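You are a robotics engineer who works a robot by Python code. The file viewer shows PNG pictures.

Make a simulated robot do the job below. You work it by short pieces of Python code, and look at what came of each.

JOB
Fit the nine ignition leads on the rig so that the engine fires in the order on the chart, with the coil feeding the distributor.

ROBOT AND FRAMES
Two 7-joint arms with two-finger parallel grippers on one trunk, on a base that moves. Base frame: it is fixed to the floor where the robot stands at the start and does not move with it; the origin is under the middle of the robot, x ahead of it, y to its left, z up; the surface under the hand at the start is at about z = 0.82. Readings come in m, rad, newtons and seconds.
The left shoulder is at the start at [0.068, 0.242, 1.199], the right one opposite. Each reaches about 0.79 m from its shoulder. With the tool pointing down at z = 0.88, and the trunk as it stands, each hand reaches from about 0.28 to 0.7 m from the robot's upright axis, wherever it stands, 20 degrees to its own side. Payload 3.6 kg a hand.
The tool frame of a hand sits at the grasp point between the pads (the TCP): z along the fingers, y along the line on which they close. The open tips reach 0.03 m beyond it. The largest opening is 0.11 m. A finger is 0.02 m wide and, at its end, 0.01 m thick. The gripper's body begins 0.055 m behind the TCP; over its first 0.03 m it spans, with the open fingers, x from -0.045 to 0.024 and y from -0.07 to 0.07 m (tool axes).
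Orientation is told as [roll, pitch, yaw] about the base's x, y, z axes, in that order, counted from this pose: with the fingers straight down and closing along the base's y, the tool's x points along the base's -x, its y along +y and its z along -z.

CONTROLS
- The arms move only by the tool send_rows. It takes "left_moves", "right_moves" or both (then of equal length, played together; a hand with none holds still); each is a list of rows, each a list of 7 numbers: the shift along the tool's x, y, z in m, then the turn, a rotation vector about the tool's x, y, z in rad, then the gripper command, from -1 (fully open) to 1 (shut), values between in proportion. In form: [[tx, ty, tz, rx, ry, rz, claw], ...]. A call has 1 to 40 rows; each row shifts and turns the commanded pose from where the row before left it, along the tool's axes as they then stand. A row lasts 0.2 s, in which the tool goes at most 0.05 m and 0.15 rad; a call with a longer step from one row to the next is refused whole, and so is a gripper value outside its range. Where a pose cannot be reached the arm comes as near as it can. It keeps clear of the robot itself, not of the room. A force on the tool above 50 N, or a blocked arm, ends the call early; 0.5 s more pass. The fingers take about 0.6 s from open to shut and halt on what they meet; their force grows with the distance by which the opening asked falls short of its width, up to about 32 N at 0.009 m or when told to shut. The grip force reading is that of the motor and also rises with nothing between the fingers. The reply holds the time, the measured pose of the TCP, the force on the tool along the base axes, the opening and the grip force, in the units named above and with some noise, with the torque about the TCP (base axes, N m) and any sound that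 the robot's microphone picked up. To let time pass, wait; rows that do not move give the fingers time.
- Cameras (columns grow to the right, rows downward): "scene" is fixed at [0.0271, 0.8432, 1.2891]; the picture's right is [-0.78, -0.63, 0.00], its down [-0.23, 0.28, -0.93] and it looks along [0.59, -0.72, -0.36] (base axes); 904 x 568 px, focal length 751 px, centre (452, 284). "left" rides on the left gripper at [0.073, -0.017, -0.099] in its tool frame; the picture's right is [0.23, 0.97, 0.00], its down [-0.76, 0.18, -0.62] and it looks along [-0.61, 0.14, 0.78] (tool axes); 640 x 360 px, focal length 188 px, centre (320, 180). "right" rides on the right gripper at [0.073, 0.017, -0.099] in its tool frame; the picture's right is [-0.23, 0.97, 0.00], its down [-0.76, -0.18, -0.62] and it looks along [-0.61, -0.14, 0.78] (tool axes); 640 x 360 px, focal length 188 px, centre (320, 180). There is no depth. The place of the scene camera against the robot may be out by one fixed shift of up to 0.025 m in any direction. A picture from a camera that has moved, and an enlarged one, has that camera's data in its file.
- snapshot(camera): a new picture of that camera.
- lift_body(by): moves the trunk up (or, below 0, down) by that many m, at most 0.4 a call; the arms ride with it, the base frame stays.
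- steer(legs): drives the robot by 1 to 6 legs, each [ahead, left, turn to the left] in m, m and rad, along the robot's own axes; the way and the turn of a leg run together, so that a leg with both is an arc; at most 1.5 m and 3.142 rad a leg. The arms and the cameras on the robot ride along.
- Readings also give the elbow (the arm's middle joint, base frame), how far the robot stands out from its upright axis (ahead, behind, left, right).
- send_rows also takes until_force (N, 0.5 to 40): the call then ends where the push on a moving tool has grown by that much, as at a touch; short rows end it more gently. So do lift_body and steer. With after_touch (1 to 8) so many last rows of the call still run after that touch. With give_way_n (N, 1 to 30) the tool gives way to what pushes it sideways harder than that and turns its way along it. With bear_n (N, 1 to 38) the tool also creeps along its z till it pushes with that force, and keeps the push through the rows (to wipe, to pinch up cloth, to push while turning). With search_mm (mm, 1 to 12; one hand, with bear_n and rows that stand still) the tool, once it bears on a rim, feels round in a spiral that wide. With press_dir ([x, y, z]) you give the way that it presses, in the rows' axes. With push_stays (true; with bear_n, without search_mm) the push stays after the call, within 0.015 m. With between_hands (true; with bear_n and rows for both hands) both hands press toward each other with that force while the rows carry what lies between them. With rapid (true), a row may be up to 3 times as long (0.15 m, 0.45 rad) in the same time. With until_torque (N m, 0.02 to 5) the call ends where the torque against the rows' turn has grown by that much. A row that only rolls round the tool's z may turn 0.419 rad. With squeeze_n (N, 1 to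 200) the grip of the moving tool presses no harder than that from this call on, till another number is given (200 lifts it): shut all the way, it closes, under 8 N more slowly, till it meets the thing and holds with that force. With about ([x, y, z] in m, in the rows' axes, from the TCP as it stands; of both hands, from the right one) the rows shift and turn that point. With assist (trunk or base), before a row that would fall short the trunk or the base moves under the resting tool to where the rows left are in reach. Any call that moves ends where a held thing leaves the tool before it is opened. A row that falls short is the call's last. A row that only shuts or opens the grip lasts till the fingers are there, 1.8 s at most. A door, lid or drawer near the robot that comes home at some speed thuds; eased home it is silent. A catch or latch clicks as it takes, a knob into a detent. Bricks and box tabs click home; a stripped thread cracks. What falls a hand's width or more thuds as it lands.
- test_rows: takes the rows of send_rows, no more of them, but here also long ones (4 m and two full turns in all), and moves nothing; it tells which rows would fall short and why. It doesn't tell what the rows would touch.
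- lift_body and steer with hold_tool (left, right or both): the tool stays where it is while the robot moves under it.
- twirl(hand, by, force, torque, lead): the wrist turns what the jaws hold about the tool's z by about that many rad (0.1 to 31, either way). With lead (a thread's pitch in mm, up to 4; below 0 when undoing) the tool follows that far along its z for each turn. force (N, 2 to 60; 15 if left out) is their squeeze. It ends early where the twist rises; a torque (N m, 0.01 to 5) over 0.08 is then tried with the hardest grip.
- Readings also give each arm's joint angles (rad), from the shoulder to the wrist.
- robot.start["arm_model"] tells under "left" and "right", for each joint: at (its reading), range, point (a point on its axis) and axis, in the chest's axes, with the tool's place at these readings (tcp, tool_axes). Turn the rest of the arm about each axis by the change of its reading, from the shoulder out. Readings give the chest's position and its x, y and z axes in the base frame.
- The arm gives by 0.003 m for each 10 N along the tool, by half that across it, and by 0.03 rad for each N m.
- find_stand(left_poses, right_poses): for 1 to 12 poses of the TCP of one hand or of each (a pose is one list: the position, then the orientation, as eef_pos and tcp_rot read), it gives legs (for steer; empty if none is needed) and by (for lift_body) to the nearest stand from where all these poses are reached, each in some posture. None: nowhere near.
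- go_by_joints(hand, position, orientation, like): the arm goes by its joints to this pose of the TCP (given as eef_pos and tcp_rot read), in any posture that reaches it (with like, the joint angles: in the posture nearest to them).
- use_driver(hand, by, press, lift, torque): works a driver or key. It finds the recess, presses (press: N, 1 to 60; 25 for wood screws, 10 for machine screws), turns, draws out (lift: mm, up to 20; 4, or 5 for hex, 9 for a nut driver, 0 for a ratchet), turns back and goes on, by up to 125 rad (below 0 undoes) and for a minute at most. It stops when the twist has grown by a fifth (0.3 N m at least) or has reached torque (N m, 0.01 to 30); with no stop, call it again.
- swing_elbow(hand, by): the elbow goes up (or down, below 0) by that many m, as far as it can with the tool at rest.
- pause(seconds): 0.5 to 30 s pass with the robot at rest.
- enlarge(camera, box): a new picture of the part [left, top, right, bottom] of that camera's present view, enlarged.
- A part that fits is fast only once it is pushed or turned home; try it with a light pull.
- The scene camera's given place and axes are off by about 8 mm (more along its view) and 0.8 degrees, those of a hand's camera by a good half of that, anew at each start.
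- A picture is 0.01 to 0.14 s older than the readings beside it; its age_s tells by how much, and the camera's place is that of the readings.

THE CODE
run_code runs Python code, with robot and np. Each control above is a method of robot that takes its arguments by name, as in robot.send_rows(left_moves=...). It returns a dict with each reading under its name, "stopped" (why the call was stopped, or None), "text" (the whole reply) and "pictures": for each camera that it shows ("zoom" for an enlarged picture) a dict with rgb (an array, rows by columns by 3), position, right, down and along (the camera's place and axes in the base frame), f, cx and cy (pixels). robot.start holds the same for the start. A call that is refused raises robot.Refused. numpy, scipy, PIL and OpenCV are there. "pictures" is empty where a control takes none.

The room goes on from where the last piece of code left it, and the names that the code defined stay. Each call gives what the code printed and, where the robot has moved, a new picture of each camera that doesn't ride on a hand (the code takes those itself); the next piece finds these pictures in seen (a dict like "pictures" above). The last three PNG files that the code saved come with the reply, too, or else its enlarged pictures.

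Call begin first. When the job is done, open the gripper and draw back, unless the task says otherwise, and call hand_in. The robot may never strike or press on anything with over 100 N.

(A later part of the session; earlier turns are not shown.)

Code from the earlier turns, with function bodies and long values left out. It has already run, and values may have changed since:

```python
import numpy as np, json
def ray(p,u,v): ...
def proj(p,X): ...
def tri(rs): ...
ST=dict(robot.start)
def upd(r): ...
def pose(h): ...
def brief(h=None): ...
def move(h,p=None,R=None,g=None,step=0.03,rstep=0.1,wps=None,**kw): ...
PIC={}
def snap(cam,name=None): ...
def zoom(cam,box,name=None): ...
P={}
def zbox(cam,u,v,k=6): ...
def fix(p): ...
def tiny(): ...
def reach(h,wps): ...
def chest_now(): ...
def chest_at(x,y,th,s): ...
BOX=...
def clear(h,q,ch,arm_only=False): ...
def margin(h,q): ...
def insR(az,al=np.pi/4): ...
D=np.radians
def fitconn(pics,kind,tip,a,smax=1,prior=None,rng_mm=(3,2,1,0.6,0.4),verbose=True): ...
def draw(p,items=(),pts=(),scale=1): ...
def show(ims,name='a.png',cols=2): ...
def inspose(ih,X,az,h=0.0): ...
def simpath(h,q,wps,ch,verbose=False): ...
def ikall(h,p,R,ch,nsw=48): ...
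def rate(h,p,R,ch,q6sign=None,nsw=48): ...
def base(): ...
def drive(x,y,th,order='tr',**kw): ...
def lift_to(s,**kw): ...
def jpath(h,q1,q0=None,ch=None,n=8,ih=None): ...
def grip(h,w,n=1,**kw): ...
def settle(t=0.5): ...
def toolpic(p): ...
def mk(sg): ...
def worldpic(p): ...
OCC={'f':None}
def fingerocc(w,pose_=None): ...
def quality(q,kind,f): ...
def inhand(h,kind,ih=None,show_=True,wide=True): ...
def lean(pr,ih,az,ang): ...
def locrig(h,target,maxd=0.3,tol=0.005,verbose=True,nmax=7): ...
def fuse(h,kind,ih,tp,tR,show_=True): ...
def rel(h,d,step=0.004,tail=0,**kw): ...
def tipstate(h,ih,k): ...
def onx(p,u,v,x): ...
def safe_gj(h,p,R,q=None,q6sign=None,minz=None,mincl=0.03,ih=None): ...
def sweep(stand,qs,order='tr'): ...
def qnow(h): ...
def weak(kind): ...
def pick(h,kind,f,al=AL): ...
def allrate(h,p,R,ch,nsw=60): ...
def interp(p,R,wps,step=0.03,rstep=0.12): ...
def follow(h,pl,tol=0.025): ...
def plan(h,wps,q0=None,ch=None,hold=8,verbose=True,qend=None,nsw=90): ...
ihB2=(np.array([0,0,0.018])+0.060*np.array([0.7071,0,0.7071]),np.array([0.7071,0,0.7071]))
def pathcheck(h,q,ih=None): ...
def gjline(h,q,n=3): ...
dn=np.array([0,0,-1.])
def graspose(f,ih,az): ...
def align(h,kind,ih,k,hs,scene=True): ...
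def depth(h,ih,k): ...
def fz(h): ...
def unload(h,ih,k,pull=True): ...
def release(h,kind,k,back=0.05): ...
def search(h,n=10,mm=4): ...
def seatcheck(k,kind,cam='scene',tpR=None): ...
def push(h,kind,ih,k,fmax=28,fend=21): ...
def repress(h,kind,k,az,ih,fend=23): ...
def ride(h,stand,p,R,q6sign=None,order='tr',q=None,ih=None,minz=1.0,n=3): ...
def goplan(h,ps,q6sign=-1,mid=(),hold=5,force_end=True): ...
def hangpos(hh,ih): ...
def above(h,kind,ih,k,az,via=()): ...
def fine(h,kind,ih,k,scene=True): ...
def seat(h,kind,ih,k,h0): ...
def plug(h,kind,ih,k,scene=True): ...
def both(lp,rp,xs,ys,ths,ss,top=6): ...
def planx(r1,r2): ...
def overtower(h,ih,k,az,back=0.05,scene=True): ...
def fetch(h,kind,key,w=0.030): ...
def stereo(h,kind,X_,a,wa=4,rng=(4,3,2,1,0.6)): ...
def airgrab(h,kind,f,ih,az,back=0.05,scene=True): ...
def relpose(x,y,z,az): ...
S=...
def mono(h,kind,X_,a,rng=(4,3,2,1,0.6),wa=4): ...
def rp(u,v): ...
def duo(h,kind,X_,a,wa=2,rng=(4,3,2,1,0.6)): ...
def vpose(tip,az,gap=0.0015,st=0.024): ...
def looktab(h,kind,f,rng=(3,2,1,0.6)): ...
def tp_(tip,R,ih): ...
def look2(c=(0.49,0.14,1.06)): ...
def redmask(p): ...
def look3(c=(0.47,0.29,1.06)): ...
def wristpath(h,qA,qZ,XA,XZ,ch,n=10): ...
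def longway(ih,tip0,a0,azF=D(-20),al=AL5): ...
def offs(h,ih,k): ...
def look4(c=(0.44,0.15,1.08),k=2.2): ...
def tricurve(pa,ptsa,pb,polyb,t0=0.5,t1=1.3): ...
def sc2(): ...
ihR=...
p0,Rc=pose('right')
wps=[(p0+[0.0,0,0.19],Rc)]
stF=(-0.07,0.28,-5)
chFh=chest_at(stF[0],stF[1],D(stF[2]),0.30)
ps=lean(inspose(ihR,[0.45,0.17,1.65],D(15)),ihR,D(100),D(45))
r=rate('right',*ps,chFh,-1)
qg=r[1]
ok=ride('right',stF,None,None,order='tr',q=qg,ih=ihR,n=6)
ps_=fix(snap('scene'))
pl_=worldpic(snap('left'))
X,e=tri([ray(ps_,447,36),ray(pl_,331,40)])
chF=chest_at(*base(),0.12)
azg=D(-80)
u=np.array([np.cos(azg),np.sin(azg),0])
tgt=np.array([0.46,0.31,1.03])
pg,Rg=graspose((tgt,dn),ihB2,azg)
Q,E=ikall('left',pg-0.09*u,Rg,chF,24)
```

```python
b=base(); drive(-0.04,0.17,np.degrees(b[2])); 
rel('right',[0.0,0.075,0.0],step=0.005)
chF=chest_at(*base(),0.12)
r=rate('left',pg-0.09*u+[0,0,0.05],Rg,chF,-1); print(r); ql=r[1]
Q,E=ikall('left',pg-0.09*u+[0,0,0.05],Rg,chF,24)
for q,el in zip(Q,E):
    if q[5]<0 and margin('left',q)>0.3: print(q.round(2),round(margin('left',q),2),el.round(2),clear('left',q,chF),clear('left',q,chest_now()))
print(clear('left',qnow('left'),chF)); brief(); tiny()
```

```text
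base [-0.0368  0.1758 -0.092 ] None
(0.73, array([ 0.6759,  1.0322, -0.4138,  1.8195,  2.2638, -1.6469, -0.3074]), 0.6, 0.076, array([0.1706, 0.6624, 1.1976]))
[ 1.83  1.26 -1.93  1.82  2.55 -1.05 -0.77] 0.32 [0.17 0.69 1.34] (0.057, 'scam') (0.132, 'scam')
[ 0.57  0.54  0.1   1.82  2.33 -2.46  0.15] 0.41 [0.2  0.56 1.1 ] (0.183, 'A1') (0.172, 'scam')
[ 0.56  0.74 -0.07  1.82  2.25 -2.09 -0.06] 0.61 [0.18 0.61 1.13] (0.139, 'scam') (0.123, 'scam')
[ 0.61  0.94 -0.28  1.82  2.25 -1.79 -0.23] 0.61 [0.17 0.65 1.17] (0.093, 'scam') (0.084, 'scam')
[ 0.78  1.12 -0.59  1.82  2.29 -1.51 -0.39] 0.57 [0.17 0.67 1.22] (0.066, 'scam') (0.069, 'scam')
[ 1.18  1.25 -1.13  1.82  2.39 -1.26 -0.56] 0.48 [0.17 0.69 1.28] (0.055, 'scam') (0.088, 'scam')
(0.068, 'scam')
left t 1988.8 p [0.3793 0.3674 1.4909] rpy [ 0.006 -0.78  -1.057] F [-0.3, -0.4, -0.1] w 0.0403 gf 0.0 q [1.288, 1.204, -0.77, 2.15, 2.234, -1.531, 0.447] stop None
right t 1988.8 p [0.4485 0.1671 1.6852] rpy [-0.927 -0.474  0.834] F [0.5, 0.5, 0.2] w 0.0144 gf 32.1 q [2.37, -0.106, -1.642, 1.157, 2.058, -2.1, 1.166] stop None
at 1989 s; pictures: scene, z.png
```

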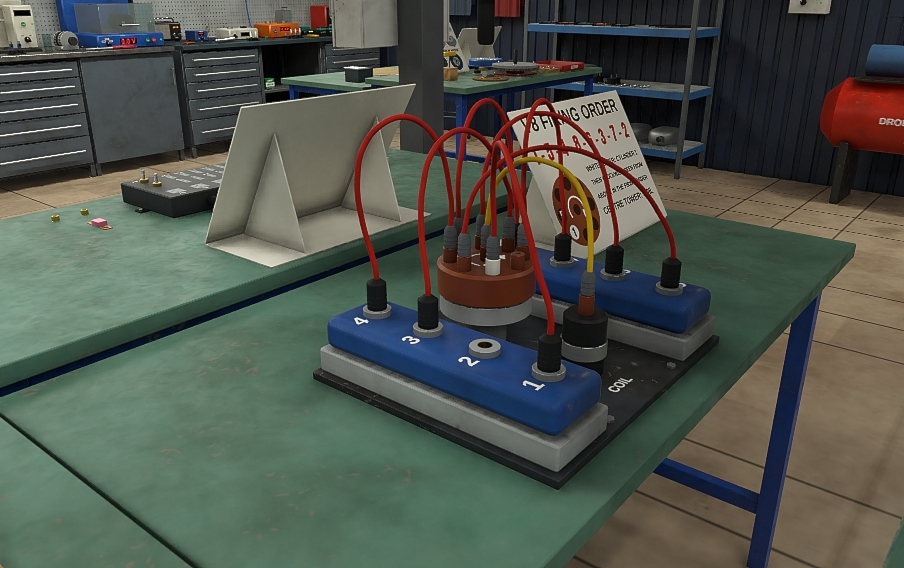

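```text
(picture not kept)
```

```python
grip('left',0.056)
move('left',np.array([0.43,0.44,1.47]),insR(D(-78),D(40)),step=0.02)
r=upd(robot.swing_elbow(hand='left',by=0.08))
lift_to(0.12); brief(); print(clear('left',qnow('left'),chest_now()),ST['left_elbow'])
settle(28)
ps_=fix(snap('scene')); pl_=worldpic(snap('left'))
show([draw(ps_),draw(pl_,scale=1.5)])
```

```text
lift 0.12 None
left t 2001.8 p [0.4297 0.4407 1.2766] rpy [ 0.    -0.703 -1.361] F [0.7, -0.4, 0.0] w 0.0565 gf 0.1 q [1.407, 1.251, -0.972, 1.791, 2.571, -1.716, -0.159] stop None
right t 2001.8 p [0.45   0.1646 1.4936] rpy [-0.929 -0.475  0.835] F [0.1, -0.7, -1.1] w 0.0144 gf 31.8 q [2.484, -0.082, -1.719, 1.269, 2.121, -2.039, 1.223] stop None
(0.056, 'scam') [0.1724, 0.6872, 1.3104]
at 2030 s; pictures: scene, a.png
```

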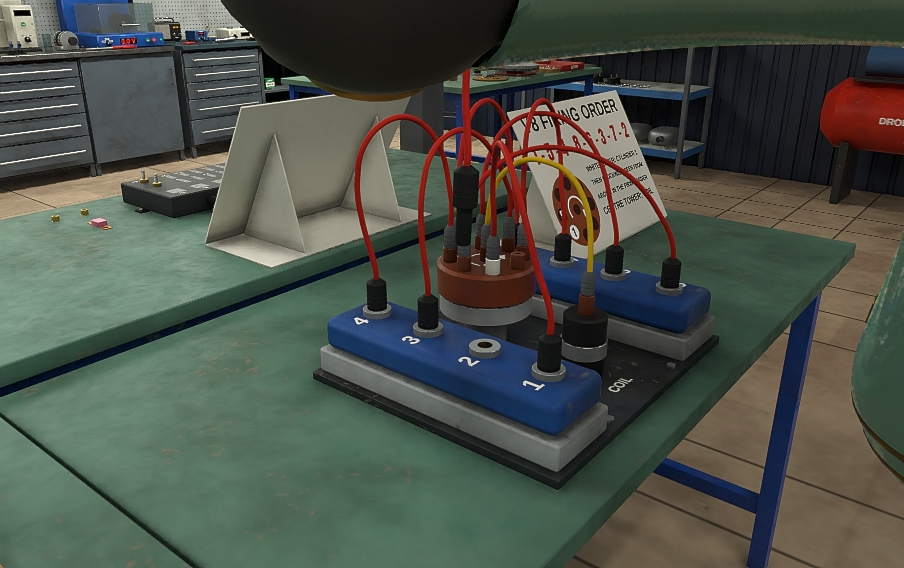

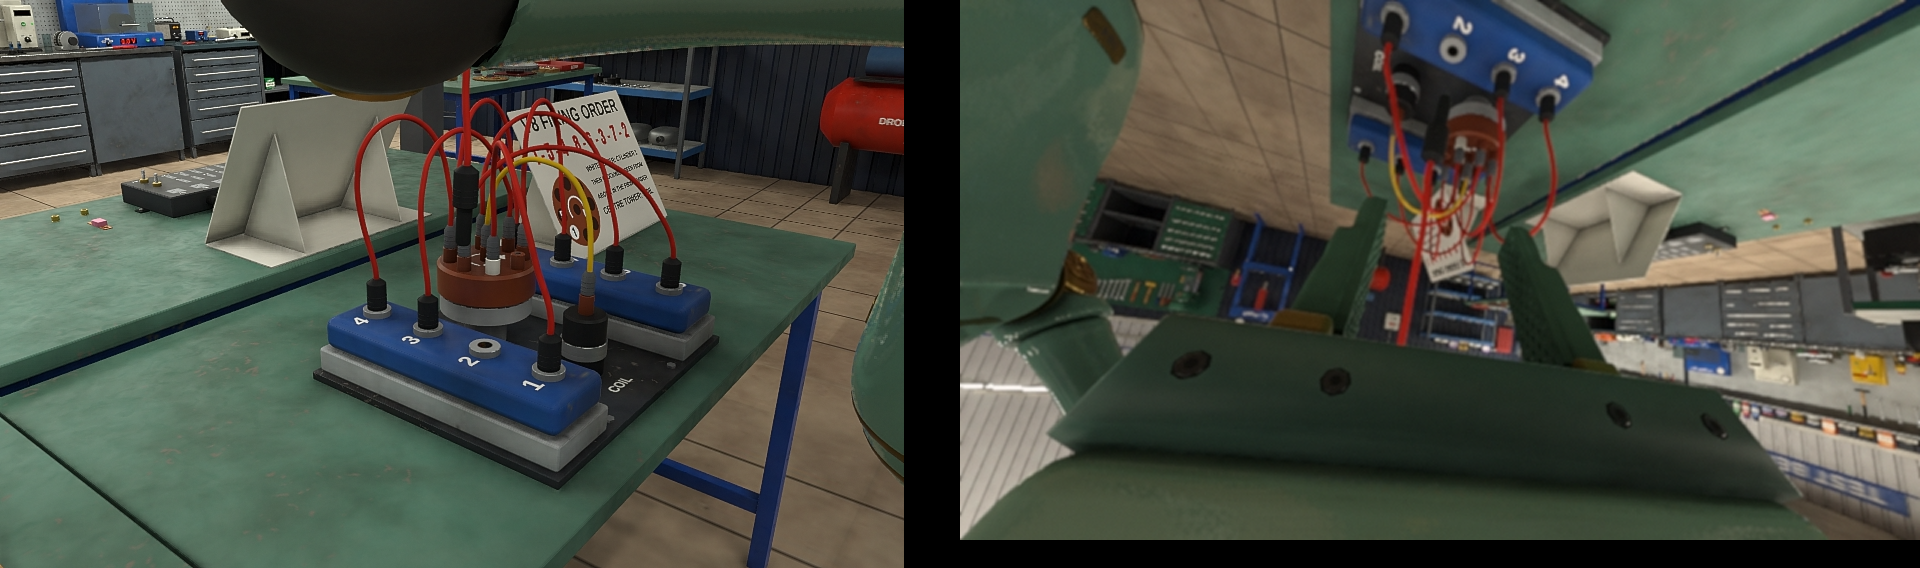

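```python
tipB,e=tri([ray(ps_,464,243),ray(pl_,*rp(1444,97))]); top,e2=tri([ray(ps_,466,167),ray(pl_,*rp(1432,162))]); print(tipB,e,top,e2,np.linalg.norm(top-tipB))
f=stereo('left','B',tipB,np.array([0,0.03,-1.0])/np.linalg.norm([0,0.03,1.0]),wa=3,rng=(3,2,1,0.6)); print(f)
```

```text
[0.4563 0.2913 1.0576] [0.0004, 0.0004] [0.4568 0.2878 1.1334] [0.0003, 0.0003] 0.07595098438951614
B tip [0.4597 0.2881 1.0553] axis [ 0.049 -0.002 -0.999] n 421 inl 0.85 med 0.084
  quality (0.79, 0.99)
(array([0.4597, 0.2881, 1.0553]), array([ 0.0494, -0.0018, -0.9988]))
at 2030 s; pictures: a.png
```

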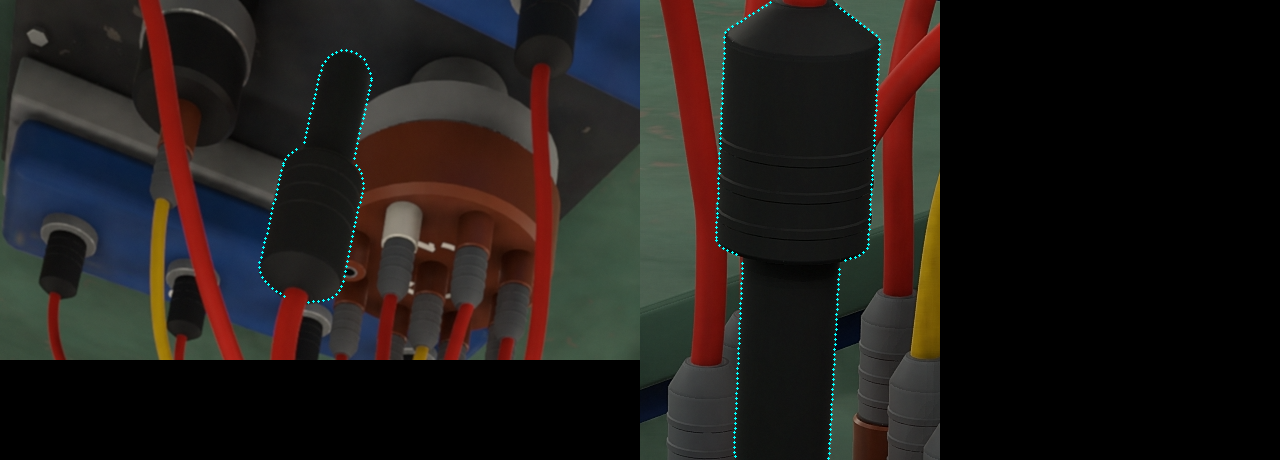

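```python
f0=f; azg=D(-82); u=np.array([np.cos(azg),np.sin(azg),0]); pg,Rg=graspose(f0,ihB2,azg)
wps=[(pg-0.08*u+[0,0,0.03],Rg),(pg-0.04*u,Rg)]
print(simpath('left',qnow('left'),wps+[(pg,Rg),inspose(ihB2,P['w2'],D(-85),-0.04)],chest_now(),verbose=True))
def refit(h,kind,f0):
    p=worldpic(snap(h)); c=f0[0]-(0.022 if kind=='T' else 0.04)*f0[1]; dist_=np.linalg.norm(c-p['position'])
    q=worldpic(zoom(h,zbox(h,*proj(p,c),float(np.clip(360/(p['f']*(0.075 if kind=='T' else 0.12)/dist_),1,6)))))
    d_=(c-q['position']); d_/=np.linalg.norm(d_); res=[]
    OCC['f']=fingerocc(ST[h+'_width'],pose(h))
    try:
        for du in(-0.005,0,0.005):
            for dl in(-0.002,0,0.002):
                g=fitconn([q],kind,f0[0]+du*d_+dl*q['right'],f0[1],prior=lambda t,a_:(a_-f0[1])*5,rng_mm=(1.5,0.9,0.5),verbose=False); res.append((quality(q,kind,g),g))
        res.sort(key=lambda t:-t[0])
        for r in res[:4]: print(round(r[0],2),r[1][0].round(4),r[1][1].round(3),'along',round((r[1][0]-f0[0])@d_,4))
        show([draw(q,[(kind,*f0)]),draw(q,[(kind,*res[0][1])])])
    finally: OCC['f']=None
    return res[0][1],d_
if reach('left',wps):
    move('left',wps=wps,step=0.015); settle(2); g,d_=refit('left','B',f0); print(clear('left',qnow('left'),chest_now()))
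```

```text
[ 1.08  1.17 -0.99  1.85  2.28 -1.28 -0.49] 0.0 0.37 (0.057, 'scam')
    [ 1.05  1.06 -1.03  1.85  2.13 -1.2  -0.44] 0.0 0.37 (0.057, 'scam')
    [ 1.09  0.96 -1.06  1.84  2.04 -1.19 -0.34] 0.0 0.37 (0.057, 'scam')
    [ 0.85  0.6  -1.11  1.37  1.9  -1.04 -0.72] 0.0 0.37 (0.057, 'scam')
(array([ 0.853 ,  0.6002, -1.1084,  1.3702,  1.896 , -1.0421, -0.7186]), 0.0, 0.37, (0.057, 'scam'))
0.96 [0.4593 0.2874 1.0545] [ 0.045  0.004 -0.999] along 0.0007
0.96 [0.4595 0.2869 1.0542] [ 0.044  0.006 -0.999] along 0.0013
0.96 [0.4595 0.2868 1.0542] [ 0.044  0.003 -0.999] along 0.0014
0.96 [0.4594 0.2871 1.0544] [ 0.045  0.004 -0.999] along 0.0011
(0.099, 'scam')
at 2035 s; pictures: scene, a.png
```

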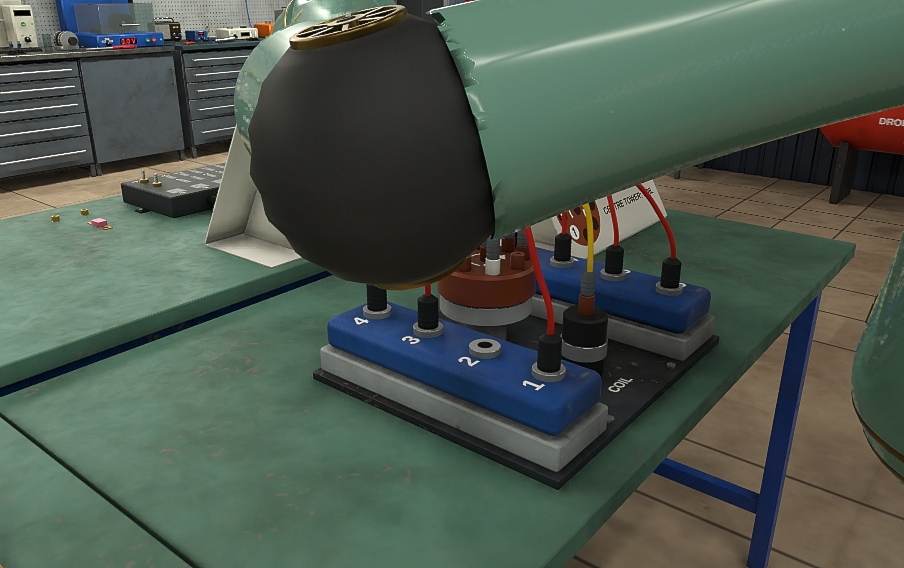

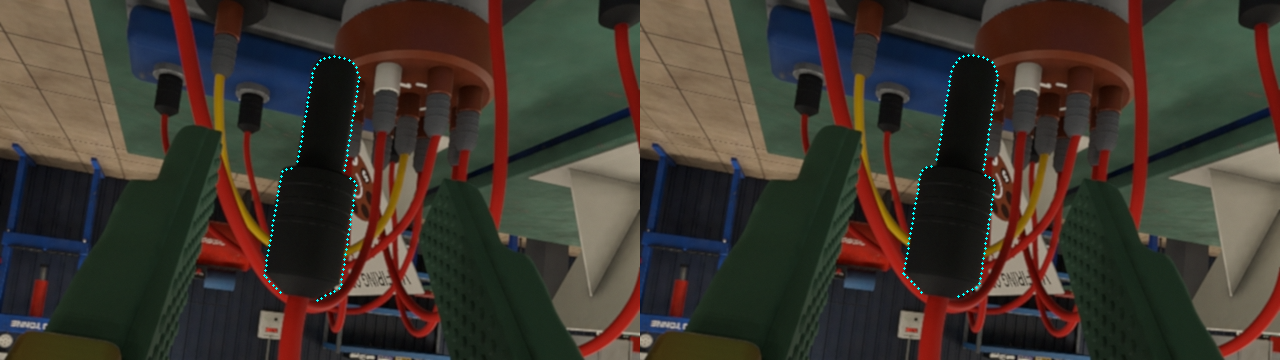

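```python
pg,Rg=graspose(g,ihB2,azg); move('left',pg,Rg,step=0.008); settle()
grip('left',0.033); grip('left',0.0); settle(); print('width',ST['left_width'])
ihL=inhand('left','B',ihB2); print(ihL); brief()
```

```text
width 0.0231
B tip [ 0.0423 -0.0005  0.0616] axis [ 0.707 -0.004  0.707] n 111 inl 0.96 med 0.007
  quality 0.97
  in-hand angle 45.0 grasp pt [ 0.0013 -0.0003  0.0206]
(array([ 0.0423, -0.0005,  0.0616]), array([ 0.7072, -0.0039,  0.707 ]))
left t 2039.2 p [0.4551 0.3008 1.1284] rpy [ 0.069 -0.79  -1.48 ] F [-0.6, -1.4, 0.2] w 0.0231 gf 32.3 q [1.089, 0.955, -1.054, 1.838, 2.04, -1.203, -0.332] stop None
right t 2039.2 p [0.449  0.1646 1.4929] rpy [-0.927 -0.471  0.836] F [0.1, 0.3, -0.3] w 0.0144 gf 32.2 q [2.484, -0.08, -1.719, 1.274, 2.122, -2.04, 1.225] stop None
at 2039 s; pictures: scene, a.png
```

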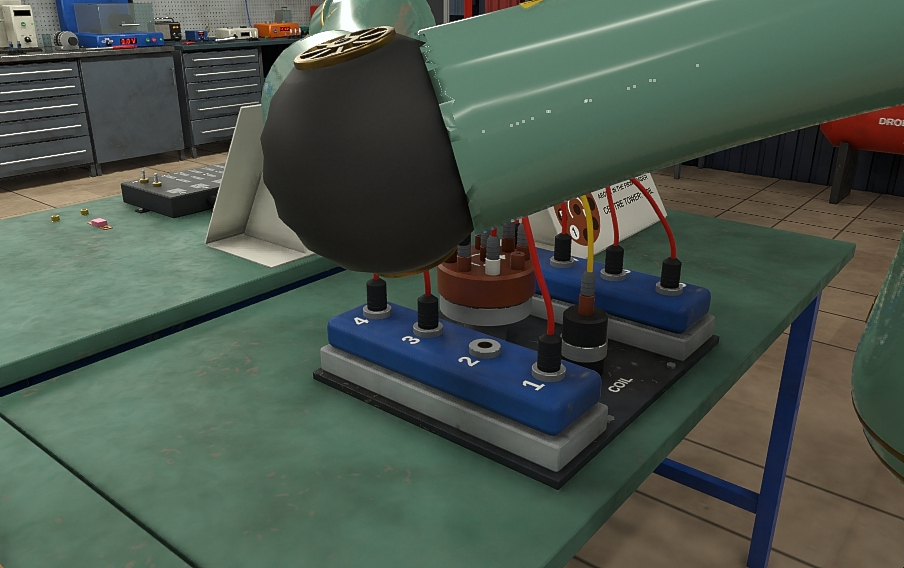

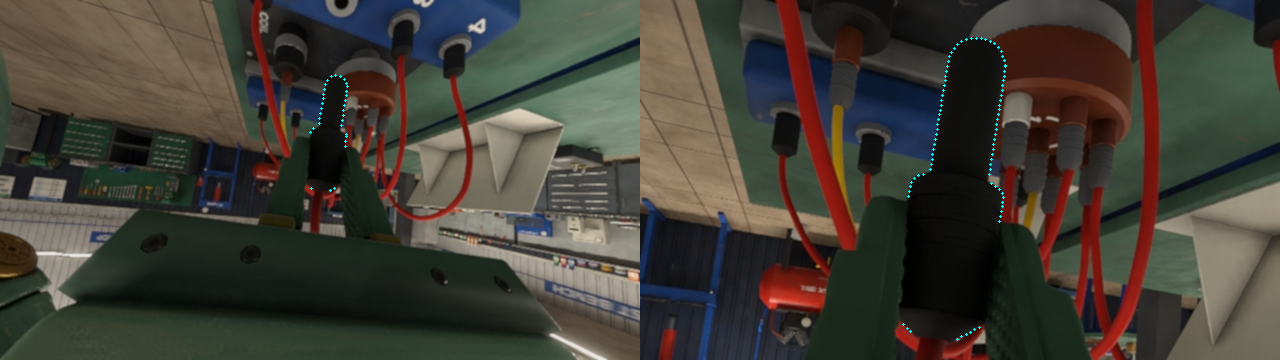

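```python
azL=D(-85)
r1=[lean(inspose(ihR,[0.445,0.11,1.28],D(5)),ihR,D(95),D(25))]; r2=[inspose(ihR,[0.43,0.085,1.16],D(-5))]
l1=[inspose(ihL,[0.472,0.255,1.0],azL)]
print(simpath('right',qnow('right'),r1+r2,chest_now(),verbose=True))
if reach('right',r1+r2):
    move('right',wps=r1,step=0.012,rstep=0.06); settle()
    if reach('left',l1): move('left',wps=l1,step=0.012,rstep=0.06)
    move('right',wps=r2,step=0.012,rstep=0.06); settle()
    print(above('left','B',ihL,'w2',azL))
    ihL=inhand('left','B',ihL,show_=False); ims=[draw(snap('left')),draw(PIC['ih'],[('B',*ihL)])]
    (tp,tR),ks=locrig('left','w2'); print('tip-hole',((tp+tR@ihL[0]-P['w2'])*1000).round(1)); fuse('left','B',ihL,tp,tR)
    show(ims+[PIC['fuse'],PIC['hole'],draw(snap('right'))])
brief()
```

```text
[ 2.31  0.13 -1.84  1.86  1.92 -1.83  1.91] 0.0 0.38 (0.241, 'A1')
    [ 2.05  0.34 -1.92  2.14  1.52 -1.66  2.4 ] 0.0 0.37 (0.151, 'A1')
(array([ 2.0511,  0.3416, -1.919 ,  2.1409,  1.5171, -1.6617,  2.4043]), 0.0, 0.37, (0.151, 'A1'))
True
B tip [ 0.042  -0.0003  0.0624] axis [0.702 0.001 0.712] n 110 inl 0.73 med 0.133
  quality 0.76
  in-hand angle 44.6 grasp pt [ 0.0013 -0.0003  0.0211]
    w2 score 0.69 r 1.003 res 0.007 off [ 0.0001 -0.0019  0.    ] True
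  locrig ['w2'] d [ 0.1  0.9 -0.9  0.4 -0.   0. ] maxres 0.0
tip-hole [ 2.1 -3.5 25. ]
  fuse: slide 5.11 mm, left over [-0.77  1.11] J [0.31 0.22] quality 0.12
left t 2050.4 p [0.4769 0.2348 1.0145] rpy [ 0.002 -0.786 -1.482] F [0.6, 0.8, 0.2] w 0.0231 gf 31.9 q [0.956, 0.67, -1.112, 1.527, 1.913, -1.115, -0.527] stop None
right t 2050.4 p [0.4053 0.0859 1.2072] rpy [-0.011 -0.797 -0.083] F [-0.5, 0.3, -0.1] w 0.0144 gf 32.0 q [2.154, 0.304, -2.012, 2.149, 1.51, -1.55, 2.421] stop None
at 2050 s; pictures: scene, a.png
```

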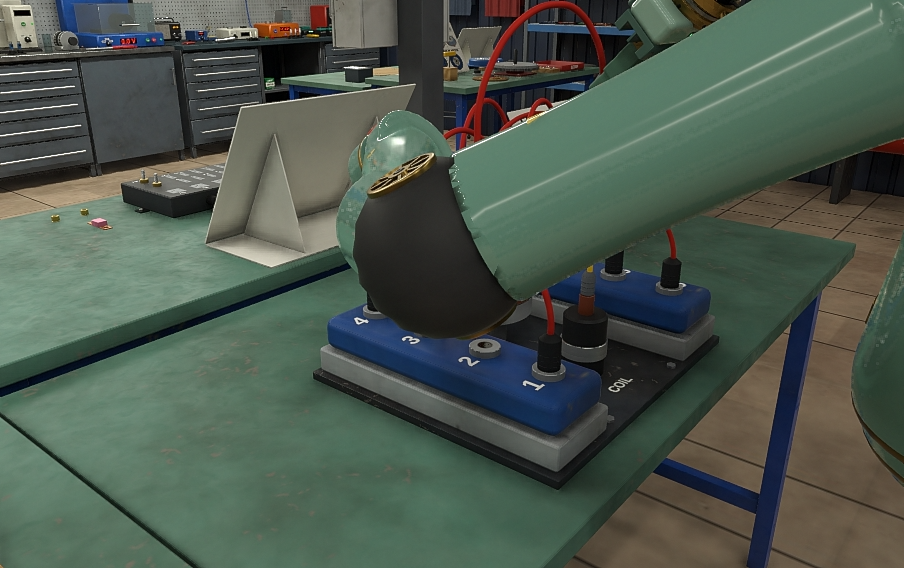

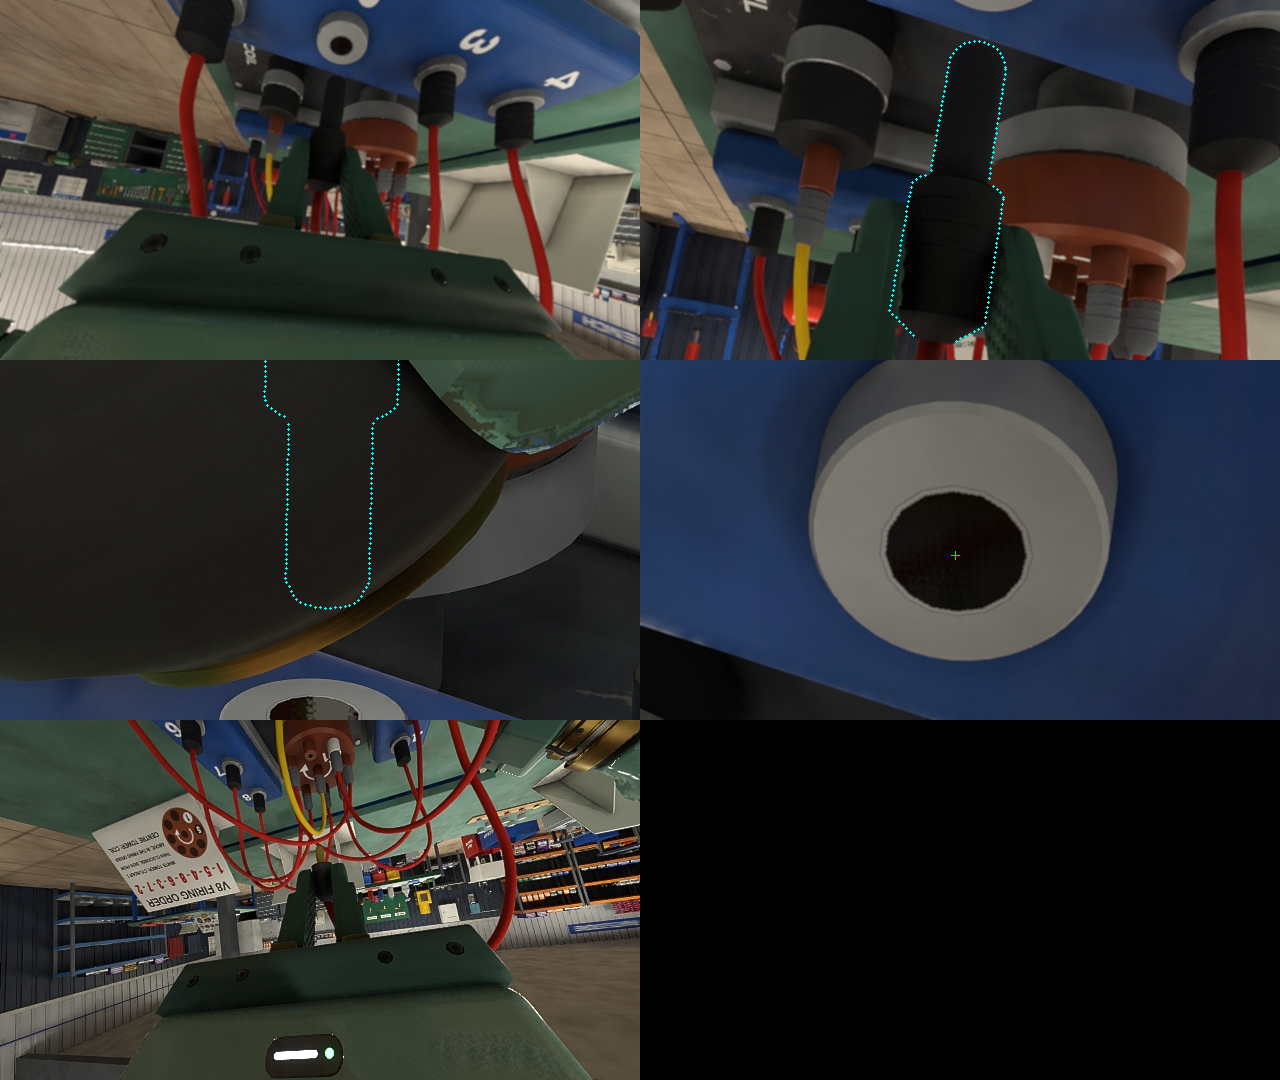

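```python
rel('right',[0.003,0.005,-0.04],step=0.008)
ok=plug('left','B',ihL,'w2',scene=False); print(ok); brief()
if ok:
    p0,Rc=pose('left'); wps=[(p0-0.06*Rc[:,2],Rc),(np.array([0.46,0.37,1.13]),Rc)]
    if reach('left',wps): move('left',wps=wps,step=0.015)
    settle(); show([draw(snap('left')),draw(snap('right'))])
```

```text
w2 score 0.69 r 1.003 res 0.007 off [ 0.0002 -0.0018  0.    ] True
  locrig ['w2'] d [ 0.1  0.8 -0.9  0.4 -0.  -0. ] maxres 0.0
tip-hole [ 2.1 -3.5 24.9] axis [ 0.003 -0.007 -1.   ]
    w2 score 0.63 r 1.022 res 0.007 off [-0.0009 -0.0003  0.    ] True
  locrig ['w2'] d [ 0.9  0.2 -0.   0.1 -0.3  0.1] maxres 0.0
tip-hole [-1.9  1.9 14.7] axis [-0.001  0.    -1.   ]
    w2 score 0.45 r 0.983 res 0.073 off [-0.0011  0.0008  0.    ] False
  locrig [] d [0. 0. 0. 0. 0. 0.] maxres None
final tip-hole [-1.1 -1.5  8.6] [-0.001  0.    -1.   ]
  >> stopped in row 7 (left hand): the force on the tool changed by as much as was asked; the commanded pose now lies on the row's line, as far along as the tool got
tip-hole [ 0.6 -0.8 -5.7] F [-0.6, 0.5, -0.3] T [0.02, 0.08, -0.02] w 0.0231
   d 10.1 F [-3.2, 1.1, 2.0]
   d 15.3 F [-4.0, -0.4, 4.1]
   d 24.1 F [-1.8, 0.9, 7.4]
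   d 28.2 F [-3.4, 0.2, 10.5]
   d 31.7 F [-4.1, 1.1, 10.7]
   d 35.5 F [-3.0, 1.1, 10.3]
   d 36.8 F [-5.0, 2.1, 12.5]
  >> heard: snap
   d 39.7 F [-5.5, 2.7, 12.1]
   d 39.9 F [-5.5, 1.3, 17.8]
   d 39.9 F [-6.5, 4.1, 23.1]
snap True
tip-hole [ -0.5  -0.9 -40.5] F [-1.9, 0.5, -4.3] T [-0.07, 0.03, -0.01] w 0.0231
True
left t 2076.2 p [0.4732 0.2715 0.9861] rpy [-0.001 -0.775 -1.482] F [-0.3, 0.6, 0.4] w 0.0402 gf 0.0 q [0.878, 0.721, -1.072, 1.496, 1.951, -1.122, -0.648] stop None
right t 2076.2 p [0.41   0.0903 1.1654] rpy [-0.012 -0.794 -0.081] F [0.0, 0.3, -1.4] w 0.0144 gf 32.0 q [2.058, 0.26, -2.066, 2.128, 1.398, -1.553, 2.492] stop None
at 2080 s; pictures: scene, a.png
```

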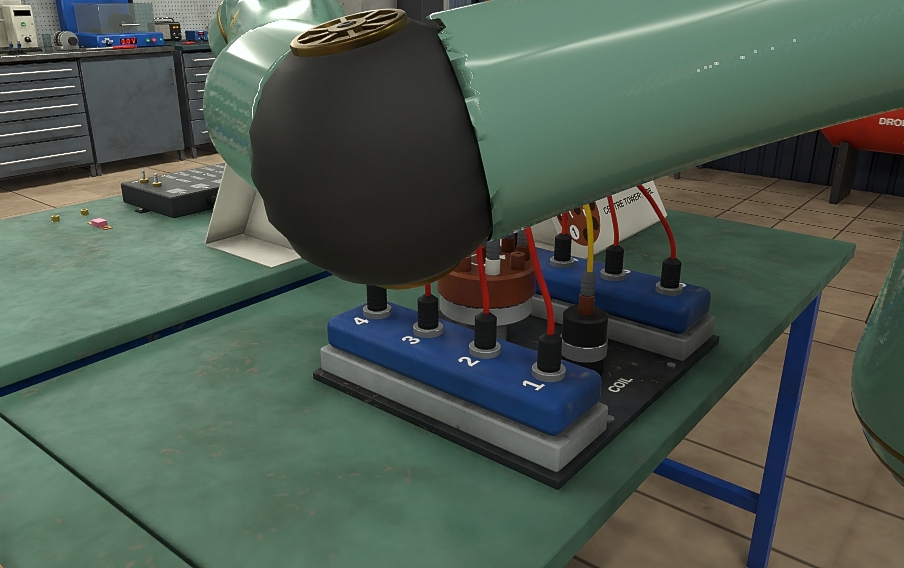

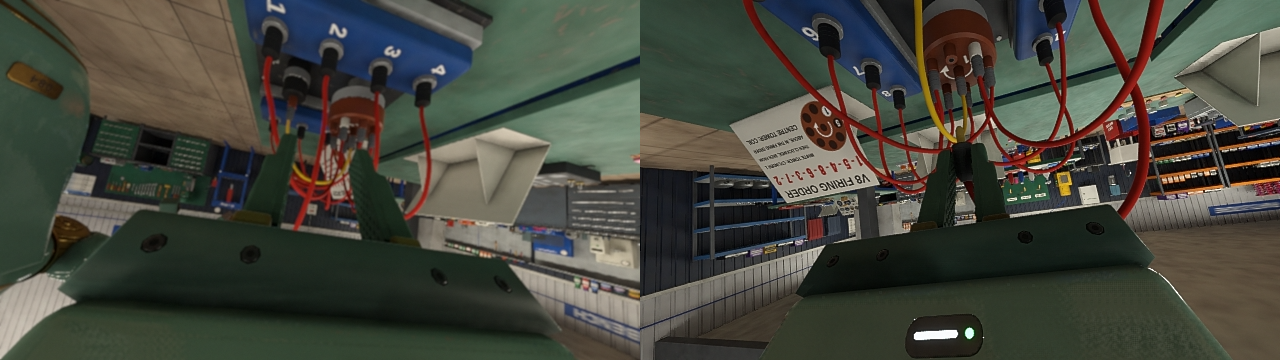

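```python
BOX['A2']=((0.465,0.16,0.8),(0.51,0.26,1.2))
wps=[(np.array([0.44,0.42,1.28]),insR(D(-70))),(np.array([0.45,0.42,1.45]),insR(D(-45),D(40)))]
print(simpath('left',qnow('left'),wps,chest_now(),verbose=True))
if reach('left',wps): move('left',wps=wps,step=0.025)
r=upd(robot.swing_elbow(hand='left',by=0.1)); brief('left'); print(ST['left_elbow'])
azR=D(-25); uR=np.array([np.cos(azR),np.sin(azR),0])
TW=[inspose(ihR,[0.45,0.105,1.07],D(-18)),inspose(ihR,P['t2']-0.04*uR,azR,0.035),inspose(ihR,P['t2'],azR,0.022),inspose(ihR,P['t2'],azR,-0.016)]
p0,Rc=pose('right'); b=base()
for x,y in[(b[0],b[1]),(-0.04,0.23),(-0.04,0.29),(0.0,0.23),(0.0,0.29),(-0.08,0.29)]:
    ch=chest_at(x,y,b[2],0.12); q=simpath('right',qnow('right'),[(p0,Rc,ch)],chest_now())[0]
    sp=simpath('right',q,TW,ch); print((round(x,2),round(y,2)),sp[0].round(2),sp[1:],'left',clear('left',qnow('left'),ch))
show([seatcheck('w2','B')])
```

```text
[ 1.31  1.25 -0.87  1.87  2.43 -1.54 -0.07] 0.0 0.43 (0.055, 'scam')
    [ 1.92  1.02 -1.02  1.66  2.47 -2.02  0.77] 0.0001 0.39 (0.055, 'scam')
(array([ 1.9208,  1.0181, -1.0162,  1.6636,  2.472 , -2.023 ,  0.7665]), 0.0001, 0.39, (0.055, 'scam'))
left t 2084.7 p [0.4468 0.4186 1.4477] rpy [ 0.005 -0.701 -0.791] F [-0.5, 0.0, 0.4] w 0.0402 gf 0.0 q [2.808, 1.002, -2.241, 1.693, 2.651, -1.41, 0.288] stop None
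[0.1349, 0.6537, 1.4852]
(np.float64(-0.04), np.float64(0.18)) [ 1.53  0.06 -2.07  1.38  1.19 -1.55  2.48] (0.0002, 0.28, (-0.072, 'A1')) left (0.121, 'scam')
(-0.04, 0.23) [ 1.52  0.22 -2.05  1.48  1.11 -1.52  2.43] (0.0002, 0.33, (-0.072, 'A1')) left (0.088, 'scam')
(-0.04, 0.29) [ 1.5   0.4  -2.    1.56  1.01 -1.47  2.34] (0.0001, 0.4, (-0.072, 'A1')) left (0.068, 'scam')
(0.0, 0.23) [ 1.53  0.27 -2.06  1.66  1.12 -1.65  2.57] (0.0002, 0.17, (-0.072, 'A1')) left (0.105, 'scam')
(0.0, 0.29) [ 1.49  0.47 -2.01  1.74  1.01 -1.6   2.46] (0.0002, 0.26, (-0.072, 'A1')) left (0.076, 'scam')
(-0.08, 0.29) [ 1.48  0.33 -1.97  1.36  1.02 -1.35  2.19] (0.0001, 0.51, (-0.072, 'A1')) left (0.059, 'scam')
w2 scene gap mm -0.06 quality 0.9
at 2085 s; pictures: scene, a.png
```

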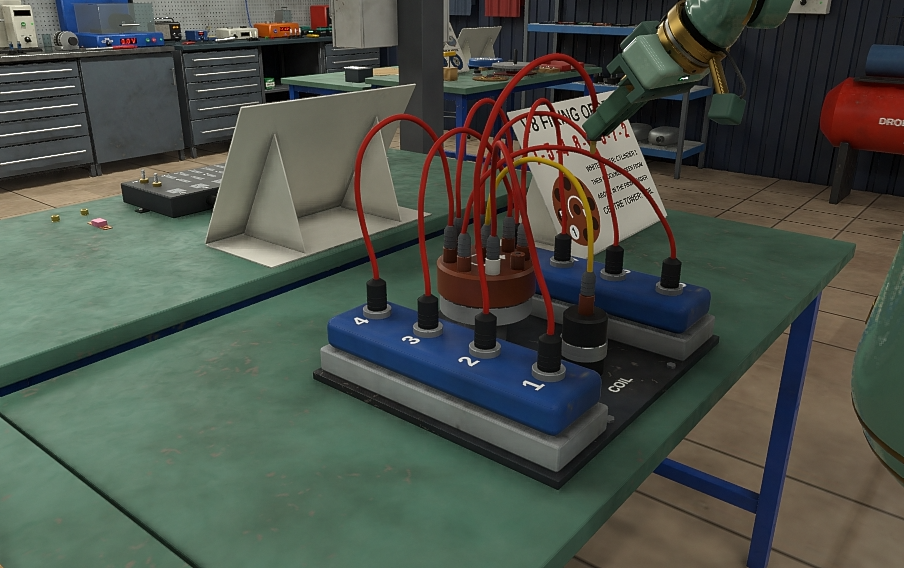

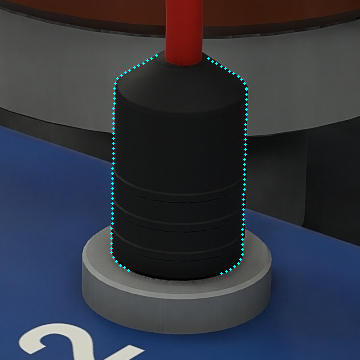

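```python
ims=[]
ihR=inhand('right','T',ihR,show_=False,wide=False)
TW=[inspose(ihR,[0.45,0.105,1.07],D(-18)),inspose(ihR,P['t2']-0.04*uR+[0,0.003,0],azR,0.035),inspose(ihR,P['t2'],azR,0.022)]
if reach('right',TW):
    for w in TW:
        r=move('right',wps=[w],step=0.005,rstep=0.04,until_force=4); settle(); print(ST['right_contact_force']); ims.append(sc2())
        if r['stopped']: break
brief('right'); show(ims,cols=3)
```

```text
T tip [0.0178 0.0007 0.0476] axis [0.708 0.016 0.706] n 60 inl 0.88 med 0.04
  quality 1.0
  in-hand angle 45.0 grasp pt [-0.0048  0.0002  0.025 ]
[-0.2, -0.9, 0.1]
[0.5, -0.4, -0.4]
[0.5, -0.6, -0.1]
right t 2095.5 p [0.5186 0.0795 1.0391] rpy [-0.022 -0.788 -0.423] F [0.5, -0.6, -0.1] w 0.0144 gf 32.4 q [1.672, 0.038, -2.15, 1.431, 1.319, -1.499, 2.478] stop None
at 2095 s; pictures: scene, a.png
```

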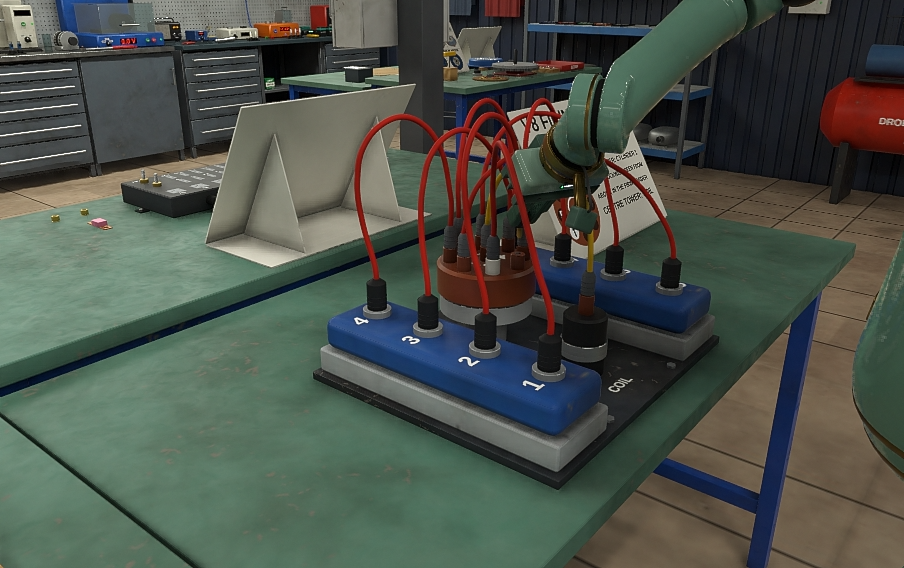

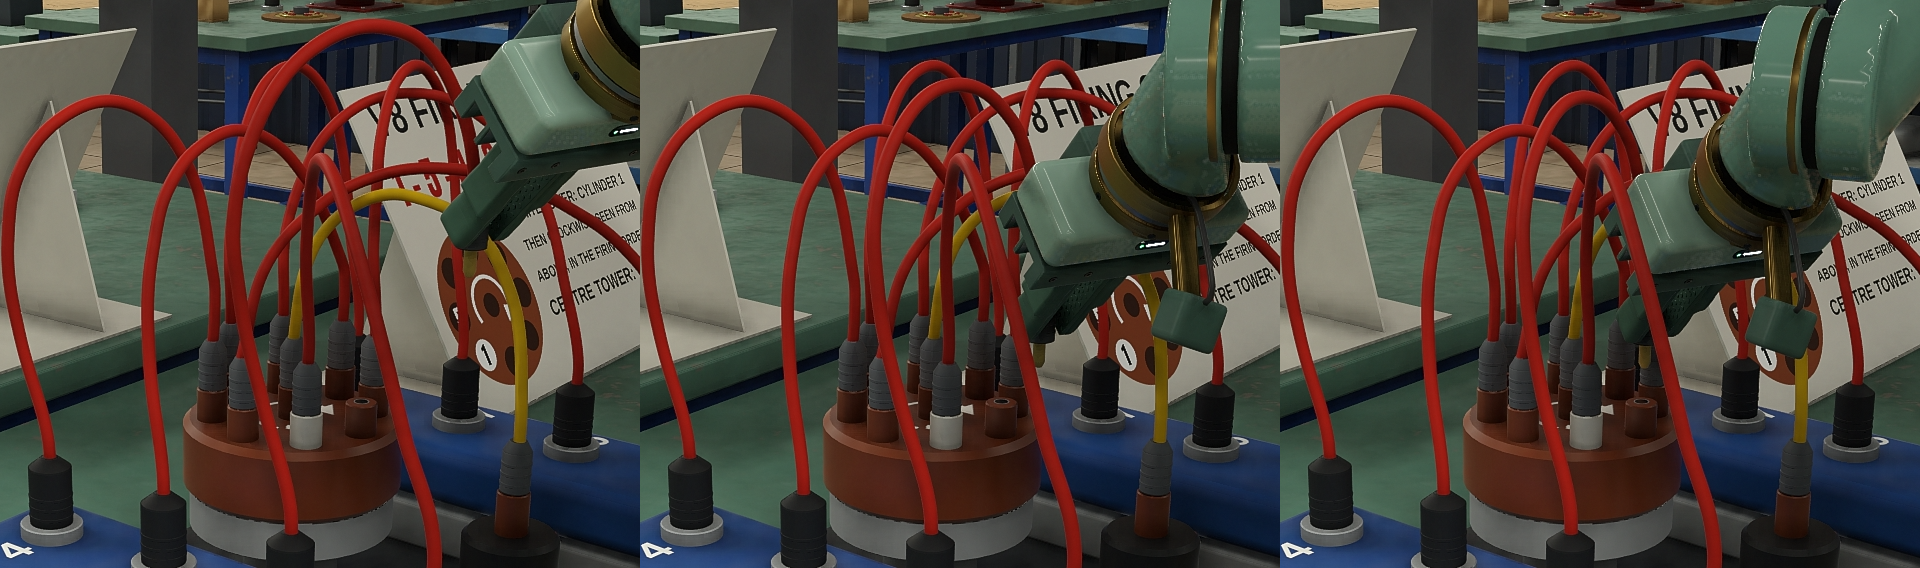

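```python
ihR2=inhand('right','T',ihR,show_=False); ims=[draw(snap('right')),draw(PIC['ih'],[('T',*ihR2)])]
(tp,tR),ks=locrig('right','t2'); print('tip-hole',((tp+tR@ihR2[0]-P['t2'])*1000).round(1))
fuse('right','T',ihR2,tp,tR); ims+=[PIC['fuse'],PIC['hole']]; show(ims)
```

```text
T tip [0.0188 0.001  0.0448] axis [0.679 0.012 0.734] n 59 inl 0.83 med 0.069
  quality 0.93
  in-hand angle 42.8 grasp pt [-0.0029  0.0006  0.0214]
    t2 score 0.14 r 1.002 res 0.015 off [ 0.0019 -0.001   0.    ] True
  locrig ['t2'] d [-0.5  0.2 -0.9  0.1  0.2 -0. ] maxres 0.0
tip-hole [-4.3  2.  23.5]
  fuse: slide 4.5 mm, left over [0.05 0.21] J [-0.39  0.09] quality 0.5
at 2095 s; pictures: a.png
```

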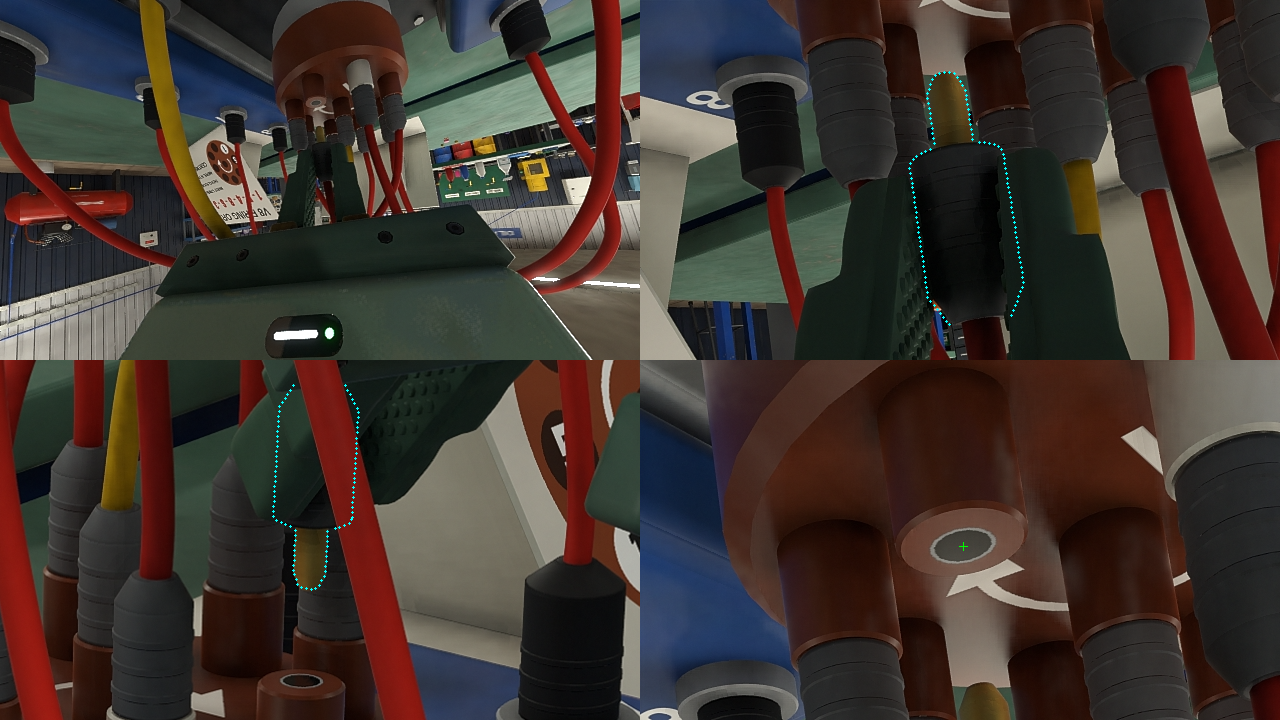

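```python
ok=plug('right','T',ihR,'t2'); print(ok); brief('right')
show([draw(snap('right')),sc2()])
```

```text
t2 score 0.14 r 1.002 res 0.014 off [ 0.0019 -0.001   0.    ] True
  locrig ['t2'] d [-0.5  0.2 -0.9  0.1  0.2 -0. ] maxres 0.0
tip-hole [-2.   0.6 22.2] axis [ 0.002 -0.001 -1.   ]
  fuse: slide 1.35 mm, left over [0.02 0.08] J [-0.39  0.09] quality 0.49
    t2 score 0.03 r 0.847 res 0.201 off [-0.0034  0.0097  0.    ] False
  locrig [] d [0. 0. 0. 0. 0. 0.] maxres None
tip-hole [ 1.5 -0.2 12.2] axis [ 0.002 -0.001 -1.   ]
target not seen
NOT SEATED
False
right t 2097.1 p [0.5216 0.0789 1.0282] rpy [-0.022 -0.788 -0.423] F [-0.6, -0.5, -0.3] w 0.0144 gf 32.8 q [1.644, 0.031, -2.155, 1.398, 1.297, -1.48, 2.468] stop None
at 2097 s; pictures: scene, a.png
```

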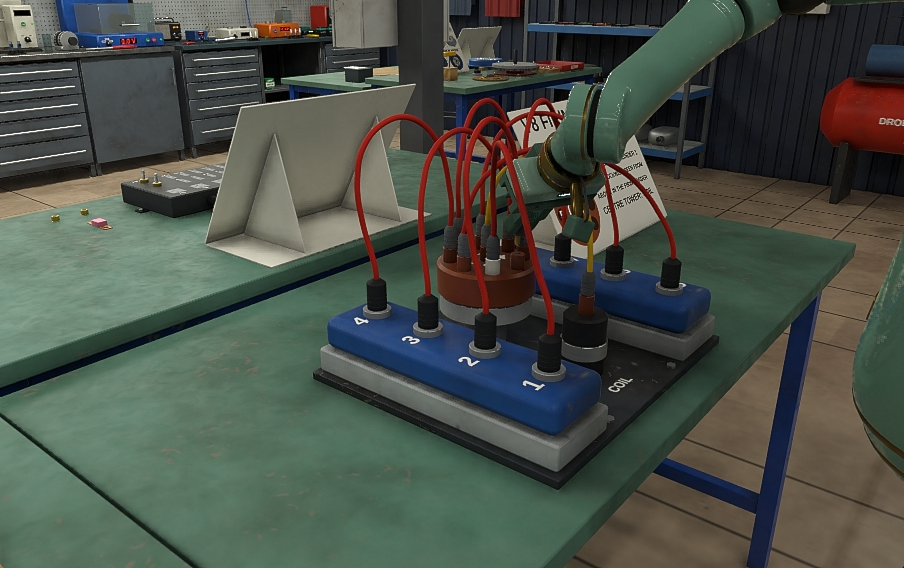

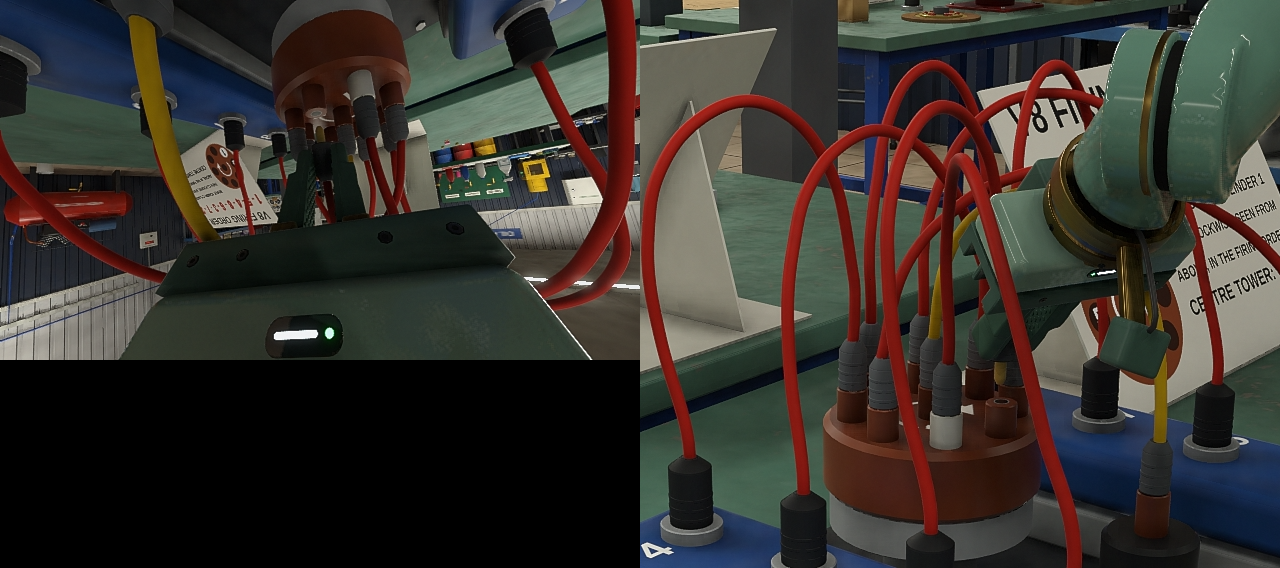

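```python
h,k,ih='right','t2',ihR
p0,Rc=pose(h); tip=p0+Rc@ih[0]; aw=Rc@ih[1]
p=worldpic(snap(h)); q=worldpic(zoom(h,zbox(h,*proj(p,P[k]))))
qs=fix(zoom('scene',zbox('scene',*proj(S,P[k]+[0,0,0.008]))))
f=fitconn([qs],'T',tip,aw,smax=0.0177,prior=lambda t,a: np.r_[(a-aw)*3,((t-tip)@qs['along'])*100],rng_mm=(2,1,0.6),verbose=False)
d=(f[0]-qs['position'])[:2]; n2=np.array([-d[1],d[0]])/np.linalg.norm(d); e2=(f[0]-P[k])[:2]@n2
print('read',(tip-P[k])*1000,'scene lat',e2*1000, proj(q,P[k]),proj(q,np.r_[tip[:2],P[k][2]]))
show([draw(q,[('T',tip,aw)],pts=[P[k],np.r_[tip[:2],P[k][2]]]),draw(qs,[('T',*f)],pts=[P[k]])[104:464,132:772]])
```

```text
read [ 1.5058 -0.1765 12.1725] scene lat 1.494408192804483 [319.9527 182.9527] [325.2962 186.8082]
at 2097 s; pictures: a.png
```

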